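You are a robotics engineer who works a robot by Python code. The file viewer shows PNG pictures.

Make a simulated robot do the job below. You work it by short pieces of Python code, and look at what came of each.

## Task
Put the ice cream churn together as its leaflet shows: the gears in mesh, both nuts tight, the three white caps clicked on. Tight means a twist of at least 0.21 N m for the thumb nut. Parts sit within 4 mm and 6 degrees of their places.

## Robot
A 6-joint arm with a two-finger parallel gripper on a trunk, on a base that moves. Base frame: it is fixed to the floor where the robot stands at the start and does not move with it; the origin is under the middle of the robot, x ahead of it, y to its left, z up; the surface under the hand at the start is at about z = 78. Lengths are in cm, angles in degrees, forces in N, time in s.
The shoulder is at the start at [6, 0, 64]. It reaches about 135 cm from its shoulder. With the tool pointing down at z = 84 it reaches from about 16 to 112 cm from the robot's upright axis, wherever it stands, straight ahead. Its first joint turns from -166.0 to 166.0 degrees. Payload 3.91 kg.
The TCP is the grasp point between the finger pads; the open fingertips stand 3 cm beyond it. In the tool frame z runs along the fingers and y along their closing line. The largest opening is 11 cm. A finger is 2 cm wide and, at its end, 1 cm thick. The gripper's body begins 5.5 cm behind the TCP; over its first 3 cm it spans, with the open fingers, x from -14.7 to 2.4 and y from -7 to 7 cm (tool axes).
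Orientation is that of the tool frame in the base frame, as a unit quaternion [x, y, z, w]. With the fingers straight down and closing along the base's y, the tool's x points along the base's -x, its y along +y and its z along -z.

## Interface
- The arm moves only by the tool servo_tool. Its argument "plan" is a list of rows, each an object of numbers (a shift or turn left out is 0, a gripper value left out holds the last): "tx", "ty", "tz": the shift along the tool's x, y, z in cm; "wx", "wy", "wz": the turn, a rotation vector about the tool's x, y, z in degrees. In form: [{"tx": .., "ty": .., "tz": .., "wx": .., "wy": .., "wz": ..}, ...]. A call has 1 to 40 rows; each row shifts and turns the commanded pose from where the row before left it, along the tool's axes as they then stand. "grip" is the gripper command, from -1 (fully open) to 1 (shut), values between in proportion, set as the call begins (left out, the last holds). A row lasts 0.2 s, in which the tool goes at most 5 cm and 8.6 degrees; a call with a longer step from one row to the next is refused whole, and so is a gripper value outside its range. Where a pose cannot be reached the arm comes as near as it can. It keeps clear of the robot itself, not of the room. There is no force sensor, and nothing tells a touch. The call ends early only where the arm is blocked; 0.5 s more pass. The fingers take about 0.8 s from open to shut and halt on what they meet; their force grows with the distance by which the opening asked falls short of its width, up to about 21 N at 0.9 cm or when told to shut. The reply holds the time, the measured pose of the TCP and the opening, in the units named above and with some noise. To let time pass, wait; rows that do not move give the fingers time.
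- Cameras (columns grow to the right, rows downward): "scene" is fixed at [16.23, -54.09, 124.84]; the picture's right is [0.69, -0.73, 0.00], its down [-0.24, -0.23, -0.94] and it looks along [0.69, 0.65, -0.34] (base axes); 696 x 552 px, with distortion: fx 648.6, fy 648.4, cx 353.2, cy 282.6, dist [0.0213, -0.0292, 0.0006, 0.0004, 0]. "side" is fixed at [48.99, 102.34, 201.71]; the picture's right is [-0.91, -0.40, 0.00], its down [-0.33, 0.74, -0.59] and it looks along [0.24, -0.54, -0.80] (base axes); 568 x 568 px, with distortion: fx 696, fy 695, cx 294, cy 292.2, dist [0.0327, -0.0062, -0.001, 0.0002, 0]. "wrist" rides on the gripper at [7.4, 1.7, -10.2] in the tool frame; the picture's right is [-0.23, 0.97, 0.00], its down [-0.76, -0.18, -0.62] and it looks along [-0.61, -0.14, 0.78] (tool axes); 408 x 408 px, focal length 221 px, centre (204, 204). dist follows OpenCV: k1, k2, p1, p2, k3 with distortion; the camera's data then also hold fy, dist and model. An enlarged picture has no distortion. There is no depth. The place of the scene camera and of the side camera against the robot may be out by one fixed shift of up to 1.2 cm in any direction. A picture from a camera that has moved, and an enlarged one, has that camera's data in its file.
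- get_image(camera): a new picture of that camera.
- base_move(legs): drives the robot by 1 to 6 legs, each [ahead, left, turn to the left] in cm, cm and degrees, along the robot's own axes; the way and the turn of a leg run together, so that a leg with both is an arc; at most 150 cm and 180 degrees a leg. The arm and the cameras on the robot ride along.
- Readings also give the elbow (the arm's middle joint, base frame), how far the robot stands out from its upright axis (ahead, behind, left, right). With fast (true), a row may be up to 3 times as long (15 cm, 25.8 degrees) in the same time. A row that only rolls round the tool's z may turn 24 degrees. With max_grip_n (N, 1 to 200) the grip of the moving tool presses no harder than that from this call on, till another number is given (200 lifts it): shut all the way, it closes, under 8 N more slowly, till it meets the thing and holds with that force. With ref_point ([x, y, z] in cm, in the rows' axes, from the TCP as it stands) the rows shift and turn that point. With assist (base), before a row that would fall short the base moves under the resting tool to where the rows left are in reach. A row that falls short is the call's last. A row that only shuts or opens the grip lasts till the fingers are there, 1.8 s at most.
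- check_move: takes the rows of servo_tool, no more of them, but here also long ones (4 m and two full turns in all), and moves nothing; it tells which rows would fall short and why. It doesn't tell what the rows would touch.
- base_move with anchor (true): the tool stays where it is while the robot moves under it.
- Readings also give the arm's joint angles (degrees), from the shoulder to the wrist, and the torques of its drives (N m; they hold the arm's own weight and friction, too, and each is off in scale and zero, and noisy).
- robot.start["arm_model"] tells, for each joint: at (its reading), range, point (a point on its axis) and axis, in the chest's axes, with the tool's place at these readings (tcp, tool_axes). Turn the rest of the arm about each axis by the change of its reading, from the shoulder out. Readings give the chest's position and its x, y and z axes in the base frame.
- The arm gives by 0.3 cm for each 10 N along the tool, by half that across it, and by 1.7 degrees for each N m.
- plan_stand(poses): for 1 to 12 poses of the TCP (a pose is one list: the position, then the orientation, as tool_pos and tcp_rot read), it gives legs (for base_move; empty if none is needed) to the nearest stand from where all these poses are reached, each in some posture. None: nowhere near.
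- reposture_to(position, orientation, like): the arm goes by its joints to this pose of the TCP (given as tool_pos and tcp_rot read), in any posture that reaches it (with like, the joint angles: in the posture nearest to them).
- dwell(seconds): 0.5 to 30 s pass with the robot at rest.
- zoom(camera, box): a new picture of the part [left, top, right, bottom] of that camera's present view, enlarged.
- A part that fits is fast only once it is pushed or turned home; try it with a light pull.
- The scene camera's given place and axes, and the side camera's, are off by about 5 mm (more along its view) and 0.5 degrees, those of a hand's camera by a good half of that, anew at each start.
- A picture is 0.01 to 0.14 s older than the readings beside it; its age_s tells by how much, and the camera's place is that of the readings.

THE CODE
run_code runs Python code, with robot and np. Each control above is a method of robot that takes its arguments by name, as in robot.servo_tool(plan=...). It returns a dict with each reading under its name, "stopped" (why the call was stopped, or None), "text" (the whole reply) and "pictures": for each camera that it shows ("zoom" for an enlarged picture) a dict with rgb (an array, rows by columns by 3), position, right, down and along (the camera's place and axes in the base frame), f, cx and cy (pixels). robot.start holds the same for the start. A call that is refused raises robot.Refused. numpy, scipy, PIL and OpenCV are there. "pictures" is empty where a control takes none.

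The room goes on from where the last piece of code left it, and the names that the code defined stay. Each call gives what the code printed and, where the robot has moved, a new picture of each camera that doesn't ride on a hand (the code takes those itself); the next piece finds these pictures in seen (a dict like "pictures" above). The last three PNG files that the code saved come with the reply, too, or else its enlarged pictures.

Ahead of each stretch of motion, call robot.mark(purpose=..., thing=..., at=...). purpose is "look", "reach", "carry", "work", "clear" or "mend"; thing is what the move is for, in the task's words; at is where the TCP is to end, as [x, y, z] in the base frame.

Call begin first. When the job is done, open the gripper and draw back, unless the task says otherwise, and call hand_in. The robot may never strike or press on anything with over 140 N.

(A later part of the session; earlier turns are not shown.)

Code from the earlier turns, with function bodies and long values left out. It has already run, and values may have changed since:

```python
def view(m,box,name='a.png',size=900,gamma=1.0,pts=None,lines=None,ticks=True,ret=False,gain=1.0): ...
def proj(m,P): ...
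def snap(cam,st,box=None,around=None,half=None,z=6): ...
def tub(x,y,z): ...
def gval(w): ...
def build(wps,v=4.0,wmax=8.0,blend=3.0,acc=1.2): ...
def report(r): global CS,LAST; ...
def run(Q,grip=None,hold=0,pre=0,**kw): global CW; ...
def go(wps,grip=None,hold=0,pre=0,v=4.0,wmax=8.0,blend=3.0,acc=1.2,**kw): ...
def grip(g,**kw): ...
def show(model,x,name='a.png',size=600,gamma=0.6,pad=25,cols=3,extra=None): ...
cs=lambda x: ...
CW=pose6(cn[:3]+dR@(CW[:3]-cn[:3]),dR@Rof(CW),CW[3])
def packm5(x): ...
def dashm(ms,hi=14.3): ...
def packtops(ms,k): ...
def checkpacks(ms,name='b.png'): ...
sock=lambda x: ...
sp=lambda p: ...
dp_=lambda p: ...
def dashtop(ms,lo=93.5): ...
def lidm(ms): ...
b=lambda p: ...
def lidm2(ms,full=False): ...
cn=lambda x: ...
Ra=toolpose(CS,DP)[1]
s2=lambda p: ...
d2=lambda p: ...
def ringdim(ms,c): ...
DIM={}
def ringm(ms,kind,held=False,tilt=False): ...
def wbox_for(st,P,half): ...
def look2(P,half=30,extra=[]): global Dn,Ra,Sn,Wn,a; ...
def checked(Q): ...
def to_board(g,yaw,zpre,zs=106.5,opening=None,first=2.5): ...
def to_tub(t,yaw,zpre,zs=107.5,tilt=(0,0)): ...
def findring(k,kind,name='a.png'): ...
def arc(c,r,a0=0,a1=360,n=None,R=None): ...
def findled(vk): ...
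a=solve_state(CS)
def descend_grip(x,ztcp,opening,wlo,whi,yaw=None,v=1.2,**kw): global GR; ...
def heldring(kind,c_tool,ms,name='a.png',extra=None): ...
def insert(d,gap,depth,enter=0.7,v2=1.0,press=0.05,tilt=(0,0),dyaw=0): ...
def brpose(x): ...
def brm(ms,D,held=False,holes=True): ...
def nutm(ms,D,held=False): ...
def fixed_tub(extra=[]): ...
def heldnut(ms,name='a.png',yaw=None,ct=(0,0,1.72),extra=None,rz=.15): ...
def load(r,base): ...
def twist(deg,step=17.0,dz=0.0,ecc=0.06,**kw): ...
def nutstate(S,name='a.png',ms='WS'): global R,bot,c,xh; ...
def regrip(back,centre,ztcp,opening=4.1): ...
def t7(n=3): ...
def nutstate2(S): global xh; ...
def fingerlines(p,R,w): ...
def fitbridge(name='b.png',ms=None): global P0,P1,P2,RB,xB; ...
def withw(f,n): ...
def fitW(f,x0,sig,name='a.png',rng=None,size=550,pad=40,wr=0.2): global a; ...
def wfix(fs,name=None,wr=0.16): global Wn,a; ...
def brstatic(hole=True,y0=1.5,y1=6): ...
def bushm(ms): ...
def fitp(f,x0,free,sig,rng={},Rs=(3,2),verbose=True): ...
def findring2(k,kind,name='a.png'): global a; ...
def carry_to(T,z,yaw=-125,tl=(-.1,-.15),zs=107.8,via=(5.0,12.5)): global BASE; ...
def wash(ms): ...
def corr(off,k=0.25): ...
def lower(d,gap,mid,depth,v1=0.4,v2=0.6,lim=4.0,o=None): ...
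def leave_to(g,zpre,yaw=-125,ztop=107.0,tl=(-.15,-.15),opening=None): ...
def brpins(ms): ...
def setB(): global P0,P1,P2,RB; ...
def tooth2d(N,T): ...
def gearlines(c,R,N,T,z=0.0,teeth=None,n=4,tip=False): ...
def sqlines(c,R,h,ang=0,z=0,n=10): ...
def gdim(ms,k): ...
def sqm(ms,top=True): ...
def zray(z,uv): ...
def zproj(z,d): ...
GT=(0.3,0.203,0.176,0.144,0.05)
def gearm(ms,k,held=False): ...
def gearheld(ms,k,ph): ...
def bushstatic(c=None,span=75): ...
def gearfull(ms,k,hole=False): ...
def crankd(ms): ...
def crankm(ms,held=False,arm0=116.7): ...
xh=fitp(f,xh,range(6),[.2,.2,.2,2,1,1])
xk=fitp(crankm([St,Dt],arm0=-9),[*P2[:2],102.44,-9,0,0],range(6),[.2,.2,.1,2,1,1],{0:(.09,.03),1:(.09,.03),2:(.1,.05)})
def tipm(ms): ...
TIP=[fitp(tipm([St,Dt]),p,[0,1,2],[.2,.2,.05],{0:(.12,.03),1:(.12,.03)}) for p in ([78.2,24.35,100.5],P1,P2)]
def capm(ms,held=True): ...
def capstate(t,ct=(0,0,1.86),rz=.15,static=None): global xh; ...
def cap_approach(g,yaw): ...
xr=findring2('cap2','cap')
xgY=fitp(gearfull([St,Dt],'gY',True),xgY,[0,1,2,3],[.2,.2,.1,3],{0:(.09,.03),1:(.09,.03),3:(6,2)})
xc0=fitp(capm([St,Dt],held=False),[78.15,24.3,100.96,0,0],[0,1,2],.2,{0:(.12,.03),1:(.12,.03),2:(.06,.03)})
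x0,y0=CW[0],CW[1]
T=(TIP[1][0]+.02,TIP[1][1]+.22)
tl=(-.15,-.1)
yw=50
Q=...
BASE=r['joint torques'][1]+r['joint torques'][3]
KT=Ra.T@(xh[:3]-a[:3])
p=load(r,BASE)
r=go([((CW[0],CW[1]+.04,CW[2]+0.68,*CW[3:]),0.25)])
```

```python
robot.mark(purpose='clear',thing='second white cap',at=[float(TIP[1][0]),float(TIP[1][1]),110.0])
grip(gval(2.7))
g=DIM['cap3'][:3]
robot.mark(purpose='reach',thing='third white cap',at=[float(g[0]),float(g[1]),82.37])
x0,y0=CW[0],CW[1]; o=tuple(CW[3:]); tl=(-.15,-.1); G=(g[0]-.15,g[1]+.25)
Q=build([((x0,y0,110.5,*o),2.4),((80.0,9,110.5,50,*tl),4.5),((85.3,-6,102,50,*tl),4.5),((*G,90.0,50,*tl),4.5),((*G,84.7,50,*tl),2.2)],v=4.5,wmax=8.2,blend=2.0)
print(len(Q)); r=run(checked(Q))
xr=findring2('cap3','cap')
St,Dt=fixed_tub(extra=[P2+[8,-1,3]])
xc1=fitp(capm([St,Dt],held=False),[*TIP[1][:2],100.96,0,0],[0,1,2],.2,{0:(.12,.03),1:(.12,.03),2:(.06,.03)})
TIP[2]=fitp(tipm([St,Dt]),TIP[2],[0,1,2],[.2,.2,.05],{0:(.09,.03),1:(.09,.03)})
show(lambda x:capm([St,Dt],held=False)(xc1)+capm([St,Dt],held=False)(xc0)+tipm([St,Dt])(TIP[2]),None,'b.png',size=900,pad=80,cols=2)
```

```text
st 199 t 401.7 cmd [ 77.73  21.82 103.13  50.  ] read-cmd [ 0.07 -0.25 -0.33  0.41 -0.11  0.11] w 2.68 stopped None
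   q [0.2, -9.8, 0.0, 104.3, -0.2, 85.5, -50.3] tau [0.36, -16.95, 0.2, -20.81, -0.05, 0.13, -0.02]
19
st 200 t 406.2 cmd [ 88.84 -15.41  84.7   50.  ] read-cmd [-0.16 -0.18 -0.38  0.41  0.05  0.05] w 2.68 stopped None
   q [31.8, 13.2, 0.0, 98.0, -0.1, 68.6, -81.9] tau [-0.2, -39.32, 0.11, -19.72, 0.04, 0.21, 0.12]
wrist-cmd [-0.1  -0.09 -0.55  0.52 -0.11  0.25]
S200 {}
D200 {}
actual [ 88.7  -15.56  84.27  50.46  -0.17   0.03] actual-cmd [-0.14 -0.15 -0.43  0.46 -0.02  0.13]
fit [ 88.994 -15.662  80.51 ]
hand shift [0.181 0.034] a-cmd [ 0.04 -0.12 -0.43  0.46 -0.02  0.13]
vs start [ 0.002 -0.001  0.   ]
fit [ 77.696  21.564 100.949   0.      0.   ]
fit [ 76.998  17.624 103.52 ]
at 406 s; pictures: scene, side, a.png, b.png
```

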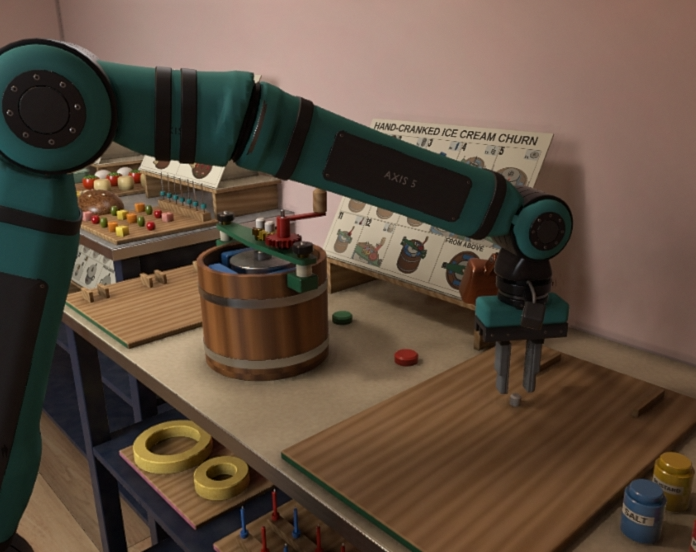

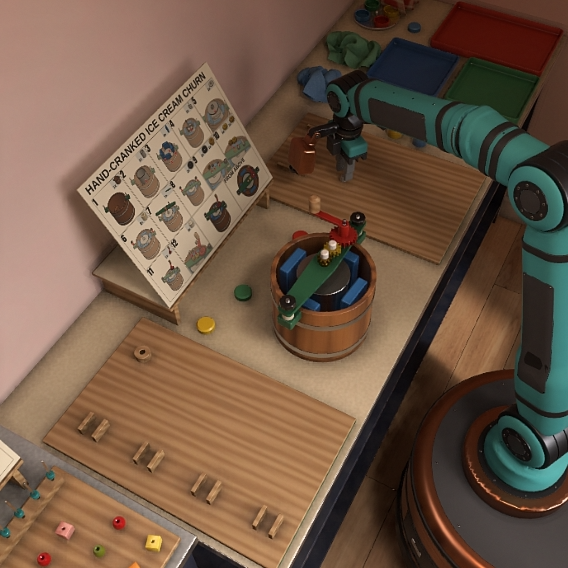

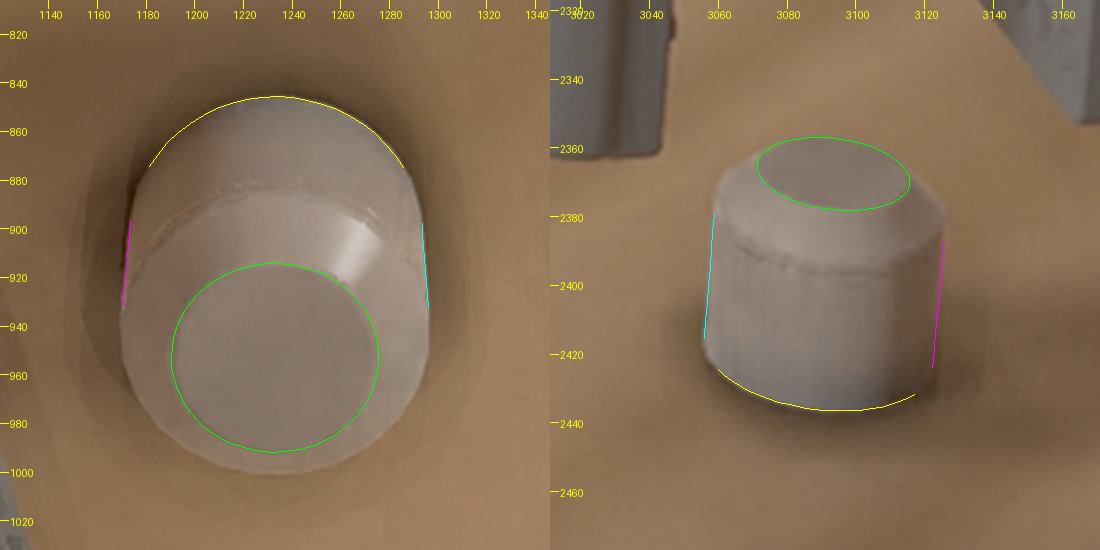

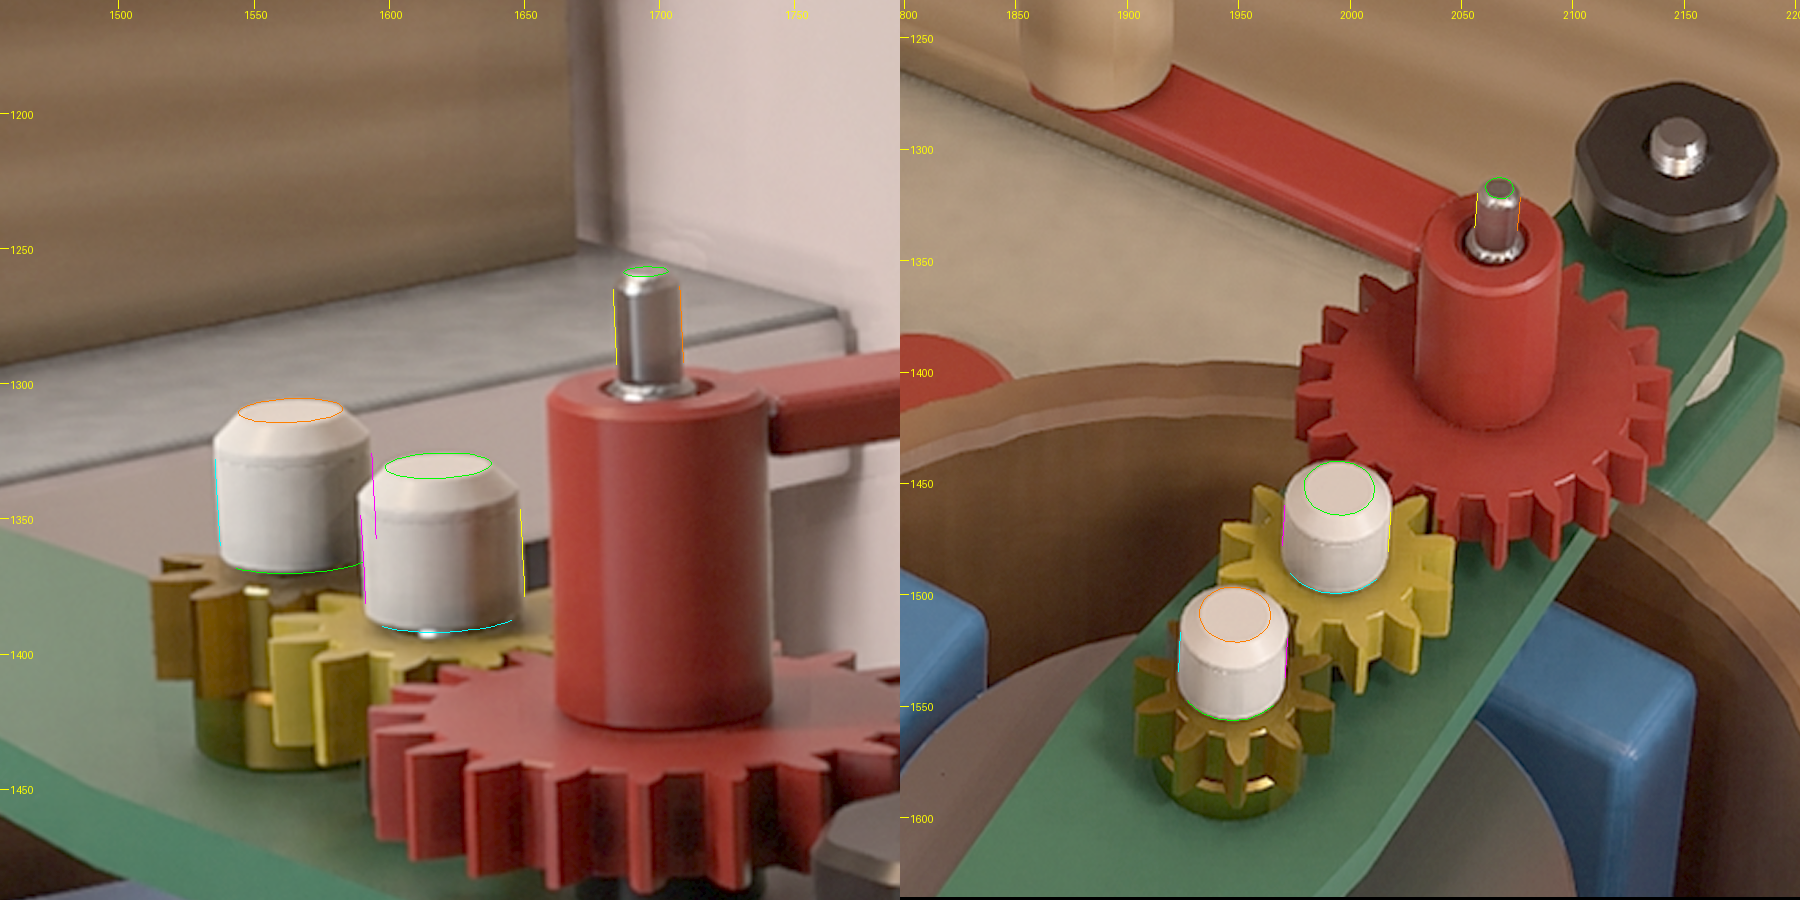

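```python
r=descend_grip(xr[:2],82.33,2.7,1.25,1.6)
robot.mark(purpose='carry',thing='third white cap',at=[float(TIP[2][0]),float(TIP[2][1]),105.8])
x0,y0=CW[0],CW[1]; T=(TIP[2][0]+.02,TIP[2][1]+.22); tl=(-.15,-.1); yw=50
Q=build([((x0,y0,87.0,*CW[3:]),2.5),((83.0,-1.0,103.5,50,*tl),4.5),((78.5,11,110.2,50,*tl),4.5),((*T,110.0,yw,*tl),3.5),((*T,107.6,yw,*tl),1.3)],v=4.5,wmax=8.2,blend=2.0)
print(len(Q)); r=run(checked(Q)); BASE=r['joint torques'][1]+r['joint torques'][3]
capstate(TIP[2],static=lambda:gearlines(brpose(xk)[0]-3*brpose(xk)[1][:,2],brpose(xk)[1],20,GT,teeth=[10,11,12,13,14,15]))
```

```text
st 201 t 407.2 cmd [ 88.96 -15.54  82.76  50.  ] read-cmd [ 0.1  -0.25 -0.14  0.41 -0.12  0.08] w 2.68 stopped None
   q [31.8, 14.0, 0.0, 98.8, -0.1, 67.0, -81.8] tau [0.02, -40.37, 0.18, -20.0, 0.15, 0.14, -0.02]
st 202 t 407.7 cmd [ 88.96 -15.54  82.76  50.  ] read-cmd [ 0.11 -0.26 -0.17  0.31  0.04  0.28] w 1.37 stopped None
   q [31.8, 14.0, 0.0, 98.8, -0.1, 67.0, -81.8] tau [0.21, -39.11, 0.01, -20.01, 0.1, -0.07, 0.02]
17
st 203 t 411.8 cmd [ 77.02  17.84 107.6   50.  ] read-cmd [ 0.01 -0.21 -0.4   0.31  0.1   0.2 ] w 1.36 stopped None
   q [4.9, -10.1, 0.0, 100.0, -0.1, 90.1, -55.0] tau [0.43, -14.92, 0.48, -21.15, -0.04, 0.02, 0.01]
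wrist-cmd [-0.   -0.12 -0.48  0.47 -0.1   0.29]
S203 {'led': [-0.3, 0.3], 'sA': [-0.5, 0.2], 'sB': [-0.4, 0.1], 'sC': [-0.5, -0.1], 'sD': [-0.6, -0.2]}
D203 {}
actual [ 77.04  17.65 107.19  50.37  -0.13   0.13] actual-cmd [ 0.02 -0.19 -0.41  0.37  0.02  0.23]
hand shift [ 0.017 -0.017] a-cmd [ 0.04 -0.21 -0.41  0.37  0.02  0.23]
fit [ 77.     17.57  105.202  -0.128   0.134]
in tool [ 0.079 -0.001  1.99 ] vs tip [ 0.002 -0.054] bottom above tip 0.232 push 0.0
at 412 s; pictures: scene, side, b.png, a.png
```

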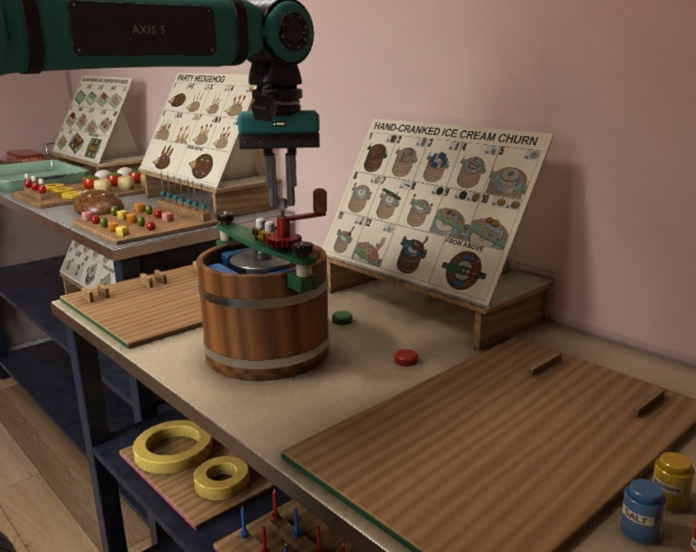

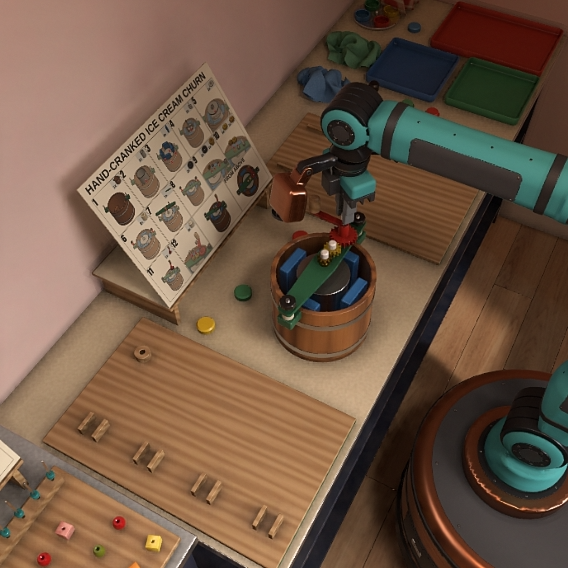

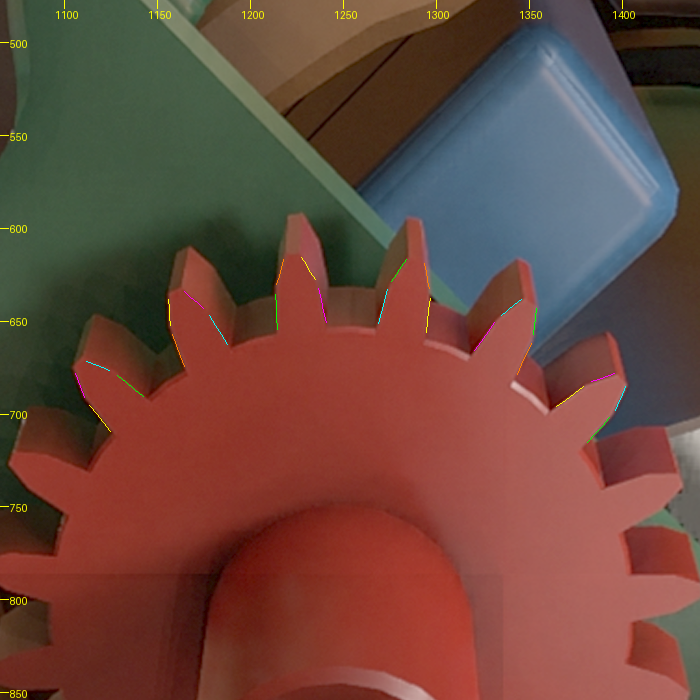

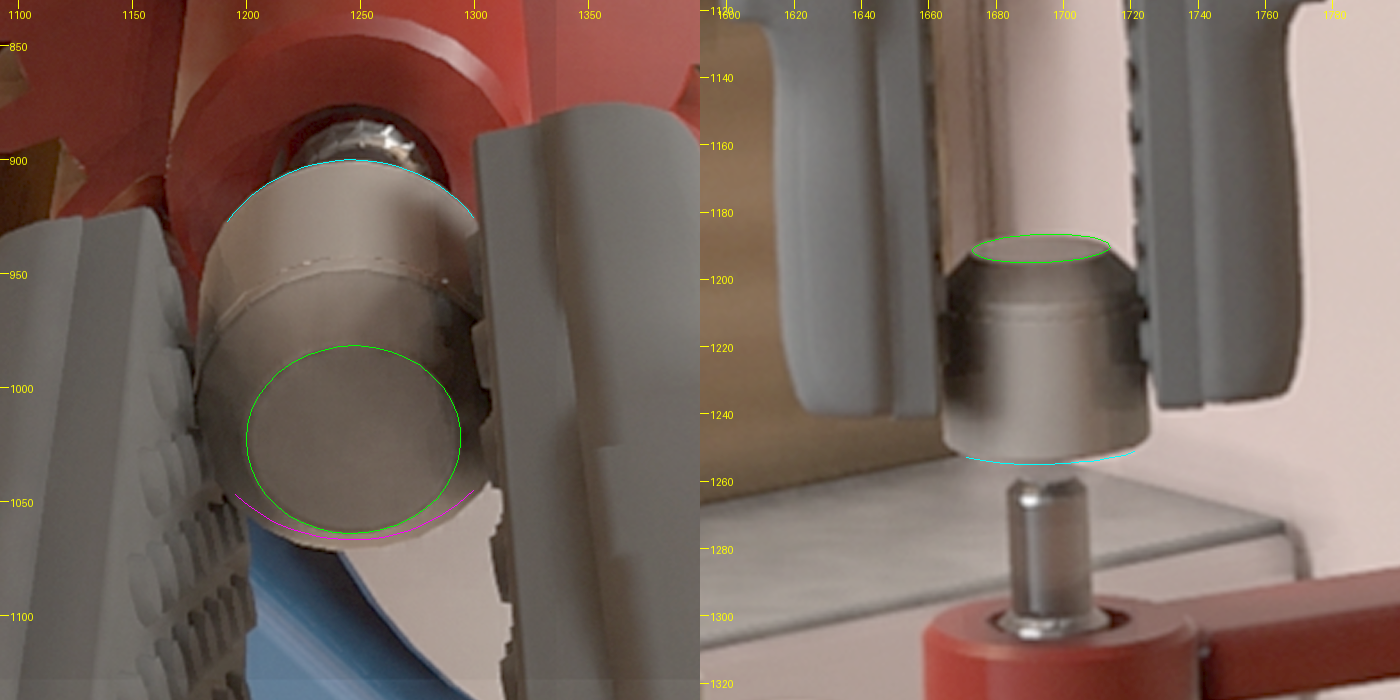

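```python
KT=Ra.T@(xh[:3]-a[:3])
r=go([((CW[0]+.01,CW[1]+.05,CW[2]-0.1,*CW[3:]),0.2),((CW[0]+.01,CW[1]+.05,CW[2]-0.95,*CW[3:]),0.28)],blend=.05); p=load(r,BASE); print('push',p)
assert p<4
robot.mark(purpose='work',thing='third white cap',at=[float(TIP[2][0]),float(TIP[2][1]),105.9])
r=go([((CW[0],CW[1],CW[2]-0.88,*CW[3:]),0.17)])
capstate(TIP[2],ct=KT,rz=.27)
```

```text
st 204 t 413.1 cmd [ 77.03  17.89 106.65  50.  ] read-cmd [ 0.09 -0.26 -0.18  0.31  0.21  0.25] w 1.36 stopped None
   q [4.9, -10.2, 0.0, 100.9, 0.0, 89.3, -55.0] tau [0.8, -15.84, 0.43, -20.12, -0.29, 0.03, 0.11]
push 0.1078431372549014
st 205 t 414.3 cmd [ 77.03  17.89 105.77  50.  ] read-cmd [ 0.02 -0.27  0.43  0.41  0.3   0.05] w 1.36 stopped None
   q [4.9, -10.3, 0.0, 101.4, -0.1, 88.7, -55.0] tau [0.07, -11.53, 0.54, -14.7, -0.27, 0.44, 0.03]
wrist-cmd [-0.06 -0.08  0.38  0.53 -0.01  0.12]
S205 {'led': [-3.4, 8.0], 'sA': [-3.3, 7.9], 'sB': [-3.2, 7.7], 'sC': [-3.2, 6.9], 'sD': [-3.2, 6.8]}
D205 {}
actual [ 77.    17.67 106.03  50.46   0.02  -0.06] actual-cmd [-0.03 -0.22  0.26  0.46  0.17  0.04]
fit [ 76.953  17.611 104.035   0.021  -0.063]
in tool [ 0.078 -0.003  1.993] vs tip [-0.045 -0.013] bottom above tip -0.935 push 9.6
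at 414 s; pictures: scene, side, a.png
```

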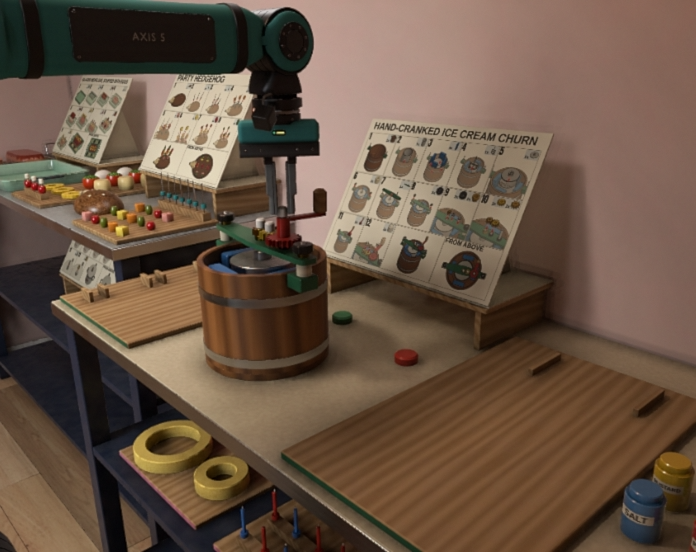

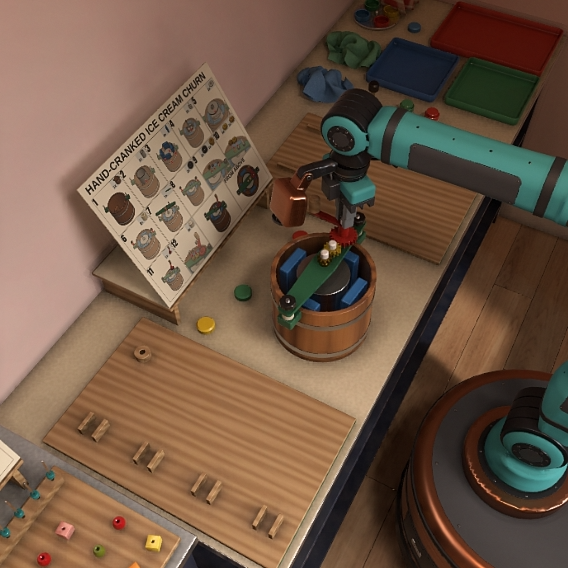

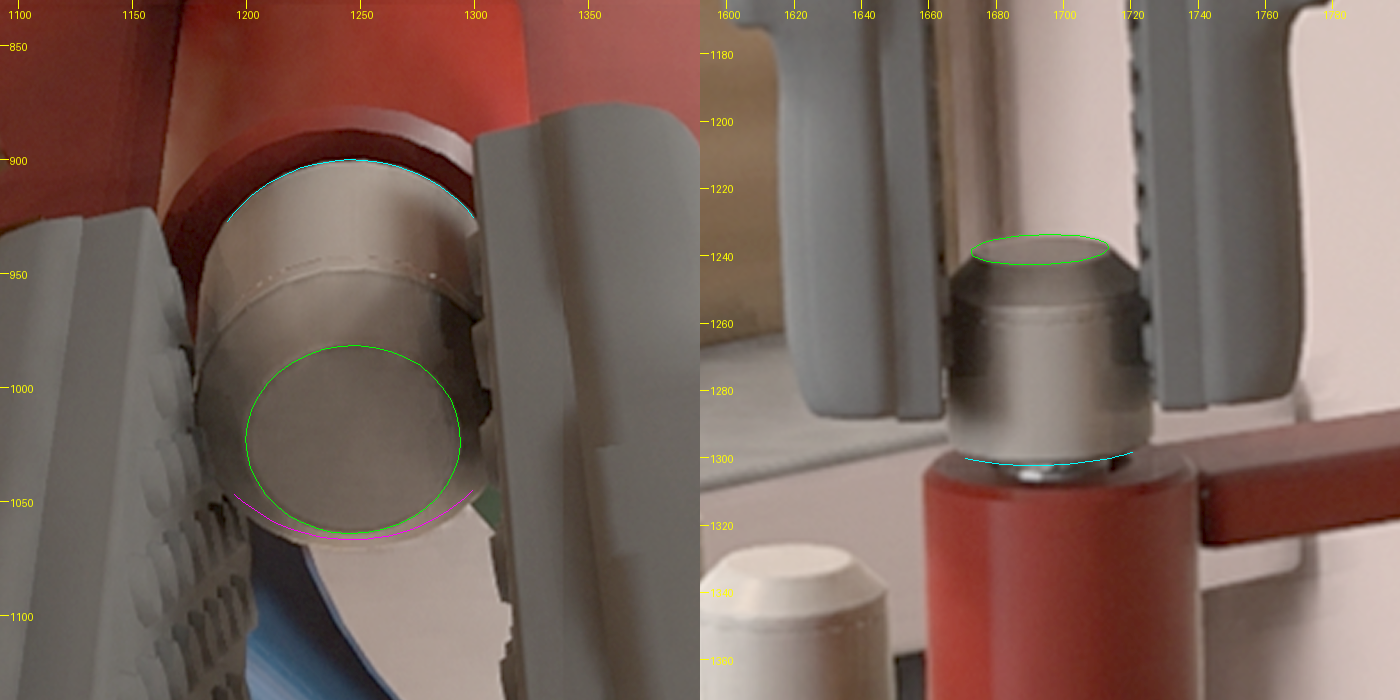

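```python
r=go([((CW[0]+.01,CW[1],CW[2]-0.26,*CW[3:]),0.13)])
capstate(TIP[2],ct=KT,rz=.27)
```

```text
st 206 t 415.0 cmd [ 77.04  17.89 105.51  50.  ] read-cmd [-0.11 -0.18  0.38  0.41  0.35 -0.06] w 1.37 stopped None
   q [5.0, -10.3, 0.0, 101.5, 0.1, 88.6, -55.1] tau [2.53, -8.66, -0.26, -11.87, -0.96, 0.63, -0.01]
wrist-cmd [-0.04 -0.11  0.41  0.47  0.16  0.04]
S206 {'led': [3.4, -2.0], 'sA': [3.4, -2.2], 'sB': [3.4, -2.4], 'sC': [3.3, -2.6], 'sD': [3.4, -2.8]}
D206 {}
actual [ 77.02  17.69 105.93  50.44   0.12  -0.13] actual-cmd [-0.02 -0.21  0.42  0.44  0.27 -0.03]
fit [ 76.978  17.632 103.943   0.12   -0.126]
in tool [ 0.071 -0.004  1.989] vs tip [-0.02   0.008] bottom above tip -1.028 push 15.2
at 415 s; pictures: scene, side, a.png
```

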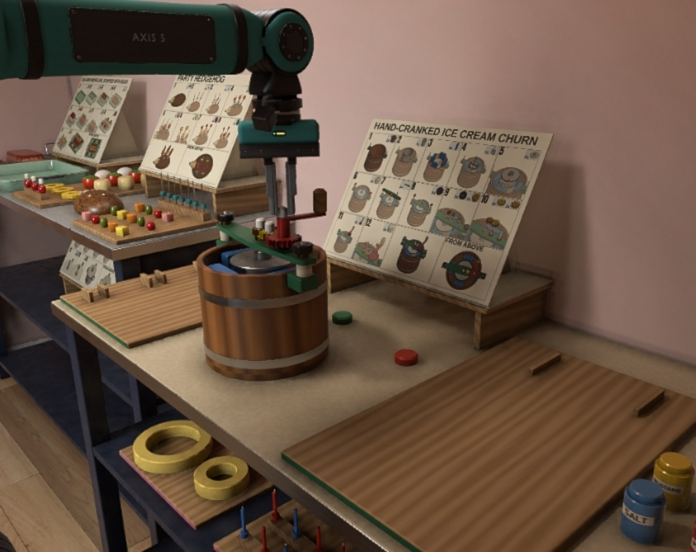

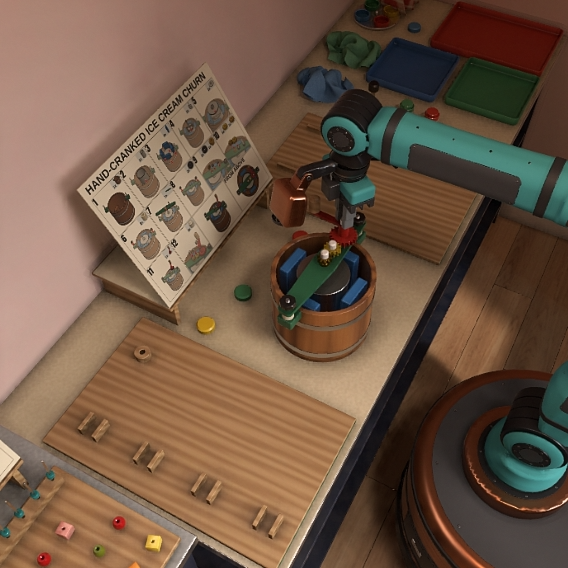

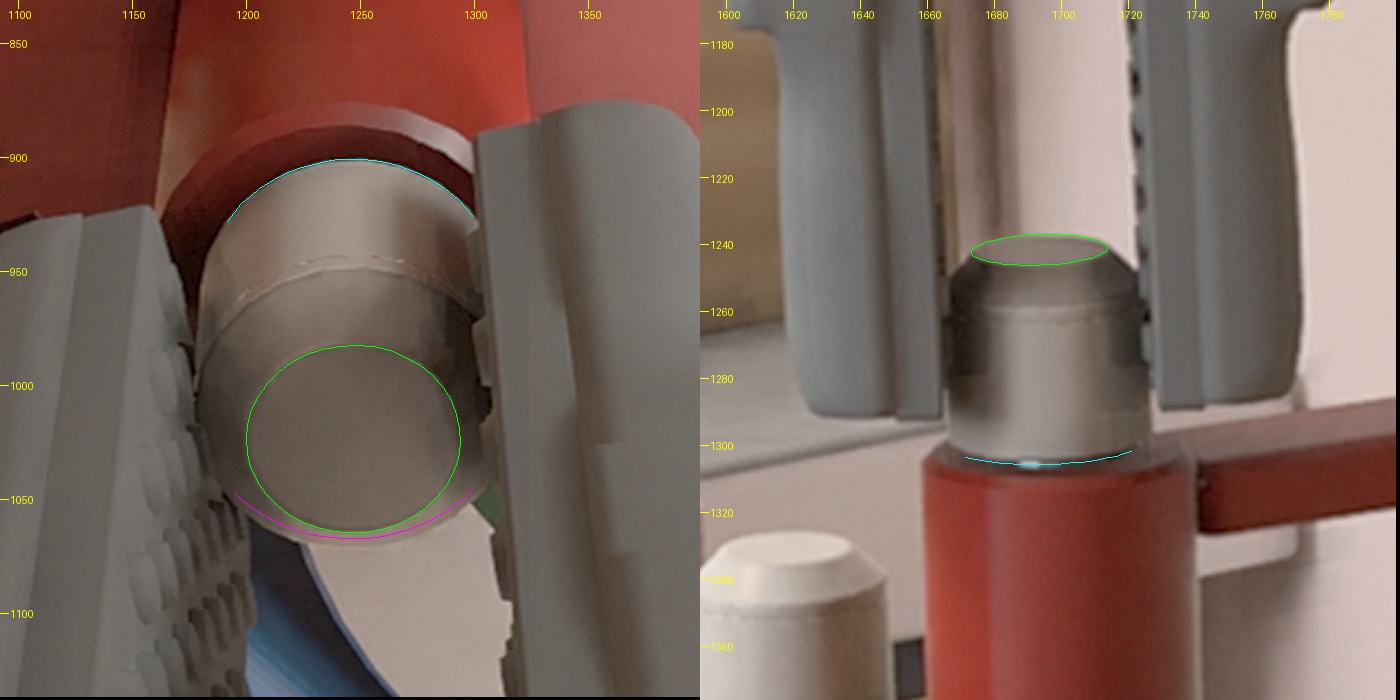

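```python
r=go([((CW[0],CW[1]+.04,CW[2]+0.76,*CW[3:]),0.25)])
capstate(TIP[2],ct=KT,rz=.27)
```

```text
st 207 t 416.0 cmd [ 77.04  17.93 106.27  50.  ] read-cmd [-0.11 -0.22 -0.39  0.41  0.41  0.09] w 1.36 stopped None
   q [4.9, -10.3, 0.0, 101.5, 0.0, 88.7, -55.0] tau [1.65, -17.74, 0.44, -20.73, -0.75, 0.9, 0.09]
wrist-cmd [-0.08 -0.25 -0.5   0.36  0.01  0.18]
S207 {'led': [2.6, -2.2], 'sA': [2.8, -2.0], 'sB': [2.8, -2.3], 'sC': [2.9, -2.8], 'sD': [2.7, -3.2]}
D207 {}
actual [ 77.    17.67 105.92  50.4    0.08   0.02] actual-cmd [-0.04 -0.27 -0.35  0.4   0.23  0.12]
fit [ 76.953  17.616 103.954   0.081   0.019]
in tool [ 0.069 -0.004  1.971] vs tip [-0.044 -0.008] bottom above tip -1.017 push -2.4
at 416 s; pictures: scene, side, a.png
```

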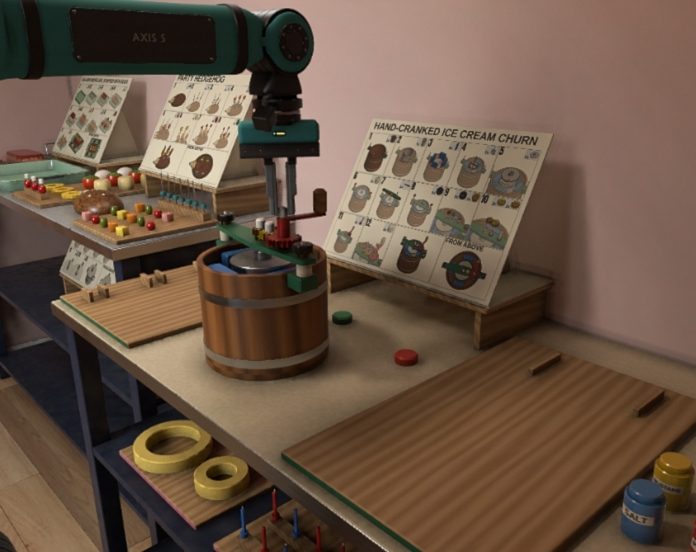

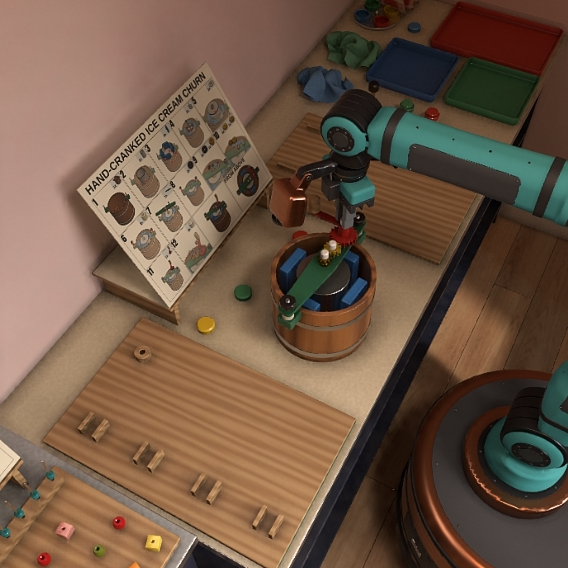

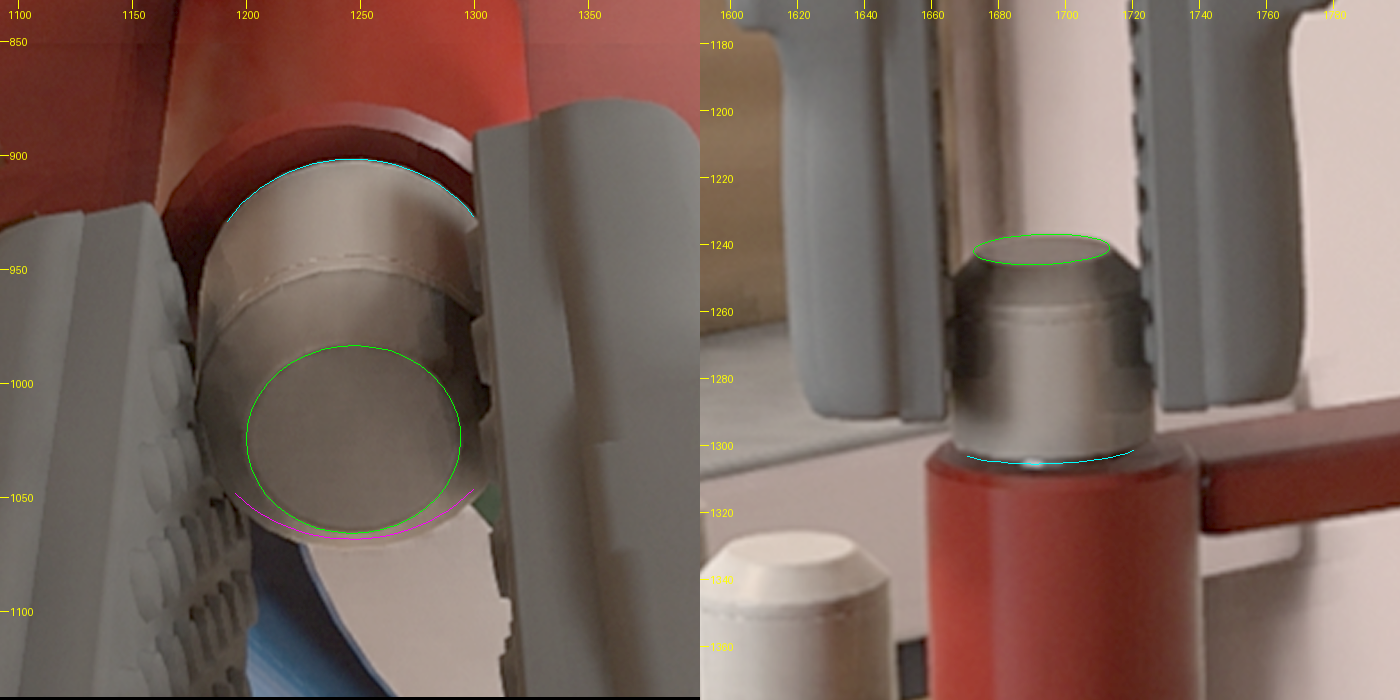

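```python
r=go([((CW[0],CW[1]+.03,CW[2]+0.13,*CW[3:]),0.15)])
capstate(TIP[2],ct=KT,rz=.27)
```

```text
st 208 t 416.6 cmd [ 77.04  17.96 106.4   50.  ] read-cmd [-0.11 -0.25 -0.52  0.41  0.41  0.09] w 1.36 stopped None
   q [4.9, -10.3, 0.0, 101.5, 0.0, 88.7, -55.0] tau [-0.46, -18.78, 0.22, -22.88, -0.04, 1.16, 0.08]
wrist-cmd [-0.08 -0.27 -0.63  0.35 -0.02  0.17]
S208 {'led': [2.4, -2.2], 'sA': [2.6, -1.9], 'sB': [2.6, -2.2], 'sC': [2.6, -2.9], 'sD': [2.6, -3.2]}
D208 {}
actual [ 76.99  17.67 105.92  50.4    0.06   0.01] actual-cmd [-0.04 -0.29 -0.48  0.4   0.21  0.11]
fit [ 76.952  17.616 103.954   0.065   0.009]
in tool [ 0.07  -0.004  1.97 ] vs tip [-0.046 -0.008] bottom above tip -1.017 push -5.5
at 417 s; pictures: scene, side, a.png
```

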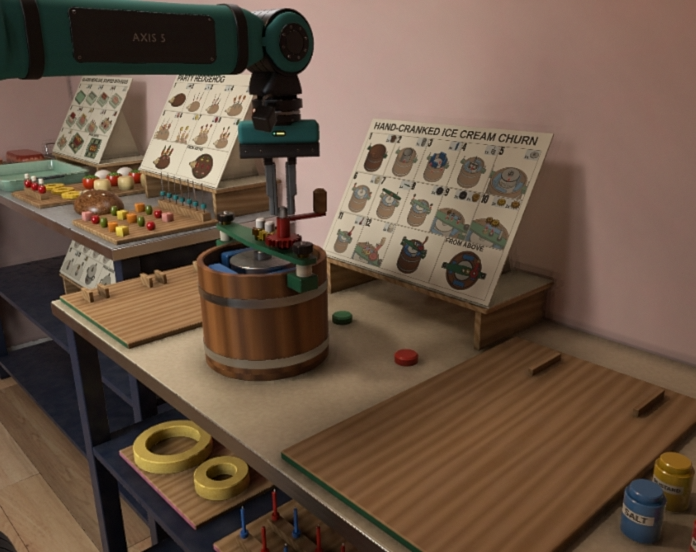

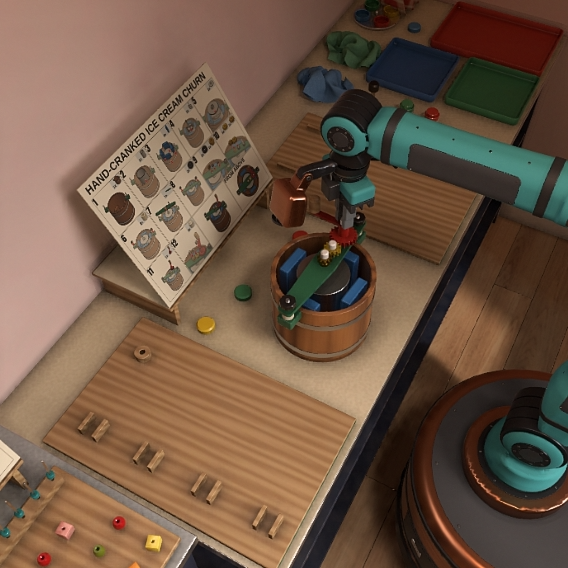

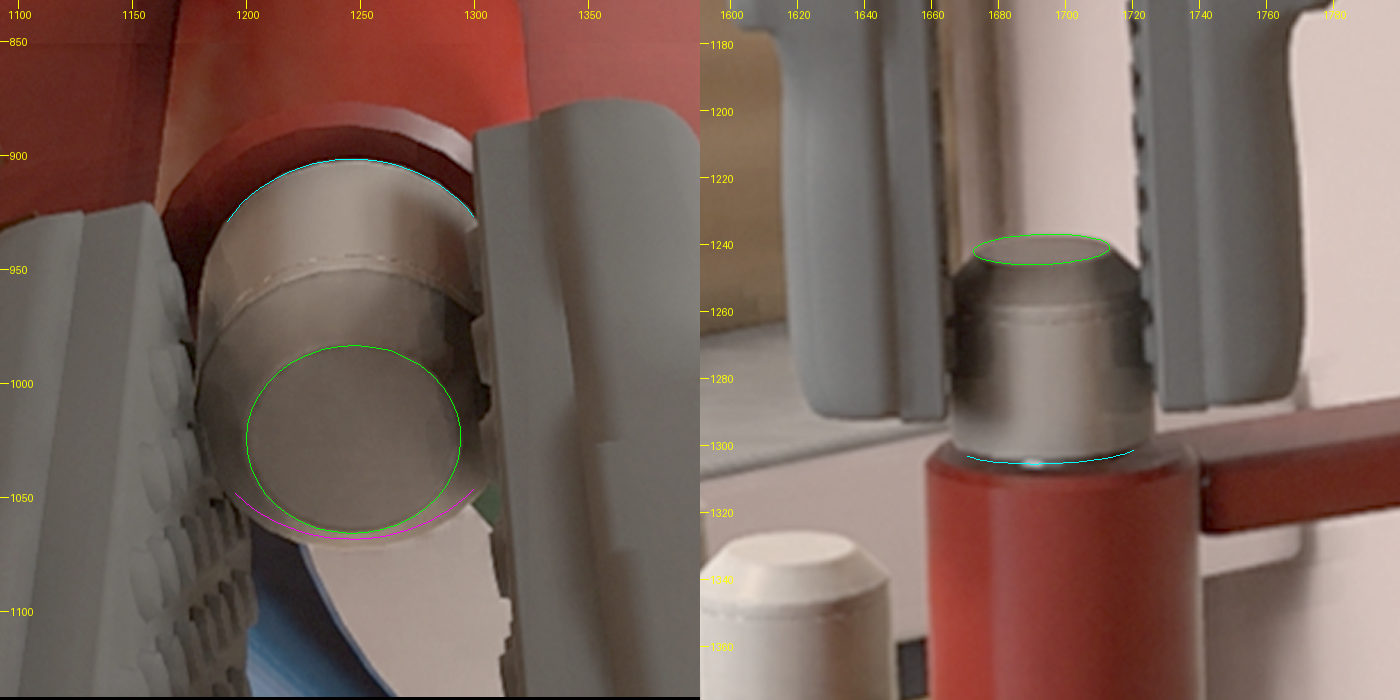

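```python
robot.mark(purpose='clear',thing='ice cream churn',at=[72.0,16.0,123.0])
grip(gval(3.2))
x0,y0=CW[0],CW[1]; o=tuple(CW[3:])
Q=build([((x0,y0,112.5,*o),2.5),((72.0,16.0,123.0,50,0,0),3.5)],v=3.5,blend=2.5)
r=run(checked(Q),grip=gval(6.0))
St,Dt=fixed_tub(extra=[P2+[8,-1,3],tub(0,0,78),tub(-13,0,93),tub(13,0,93),tub(-9,9,78),tub(9,-9,78),tub(-9,-9,78)])
Wn=snap('wrist',CS,box=[0,0,408,260])
c=proj(St,tub(0,0,95)); view(St,[c[0]-480,c[1]-430,c[0]+480,c[1]+330],'a.png',size=1300,gamma=0.65)
c=proj(Dt,tub(0,0,96)); view(Dt,[c[0]-400,c[1]-450,c[0]+400,c[1]+350],'b.png',size=1200,gamma=0.65)
c=proj(Wn,tub(0,0,97)); view(Wn,[c[0]-560,c[1]-560,c[0]+560,c[1]+560],'c.png',size=1200,gamma=0.65)
```

```text
st 209 t 417.3 cmd [ 77.04  17.96 106.4   50.  ] read-cmd [-0.17 -0.35 -0.25  0.41 -0.    0.15] w 3.18 stopped None
   q [4.8, -10.3, 0.0, 101.4, -0.2, 88.9, -54.9] tau [-0.55, -15.06, 0.11, -21.29, 0.04, 0.03, 0.14]
st 210 t 419.6 cmd [ 72.  16. 123.  50.] read-cmd [ 0.02 -0.22 -0.22  0.41 -0.15  0.05] w 5.98 stopped None
   q [7.9, -11.1, 0.0, 84.2, -0.1, 106.9, -58.0] tau [-0.72, -11.89, 0.61, -19.63, -0.06, 0.07, -0.02]
a.png origin 1094 1099 scale 1.3542
b.png origin 1542 1161 scale 1.5000
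c.png origin 788 359 scale 1.0714
at 420 s; pictures: scene, side, a.png, b.png, c.png
```

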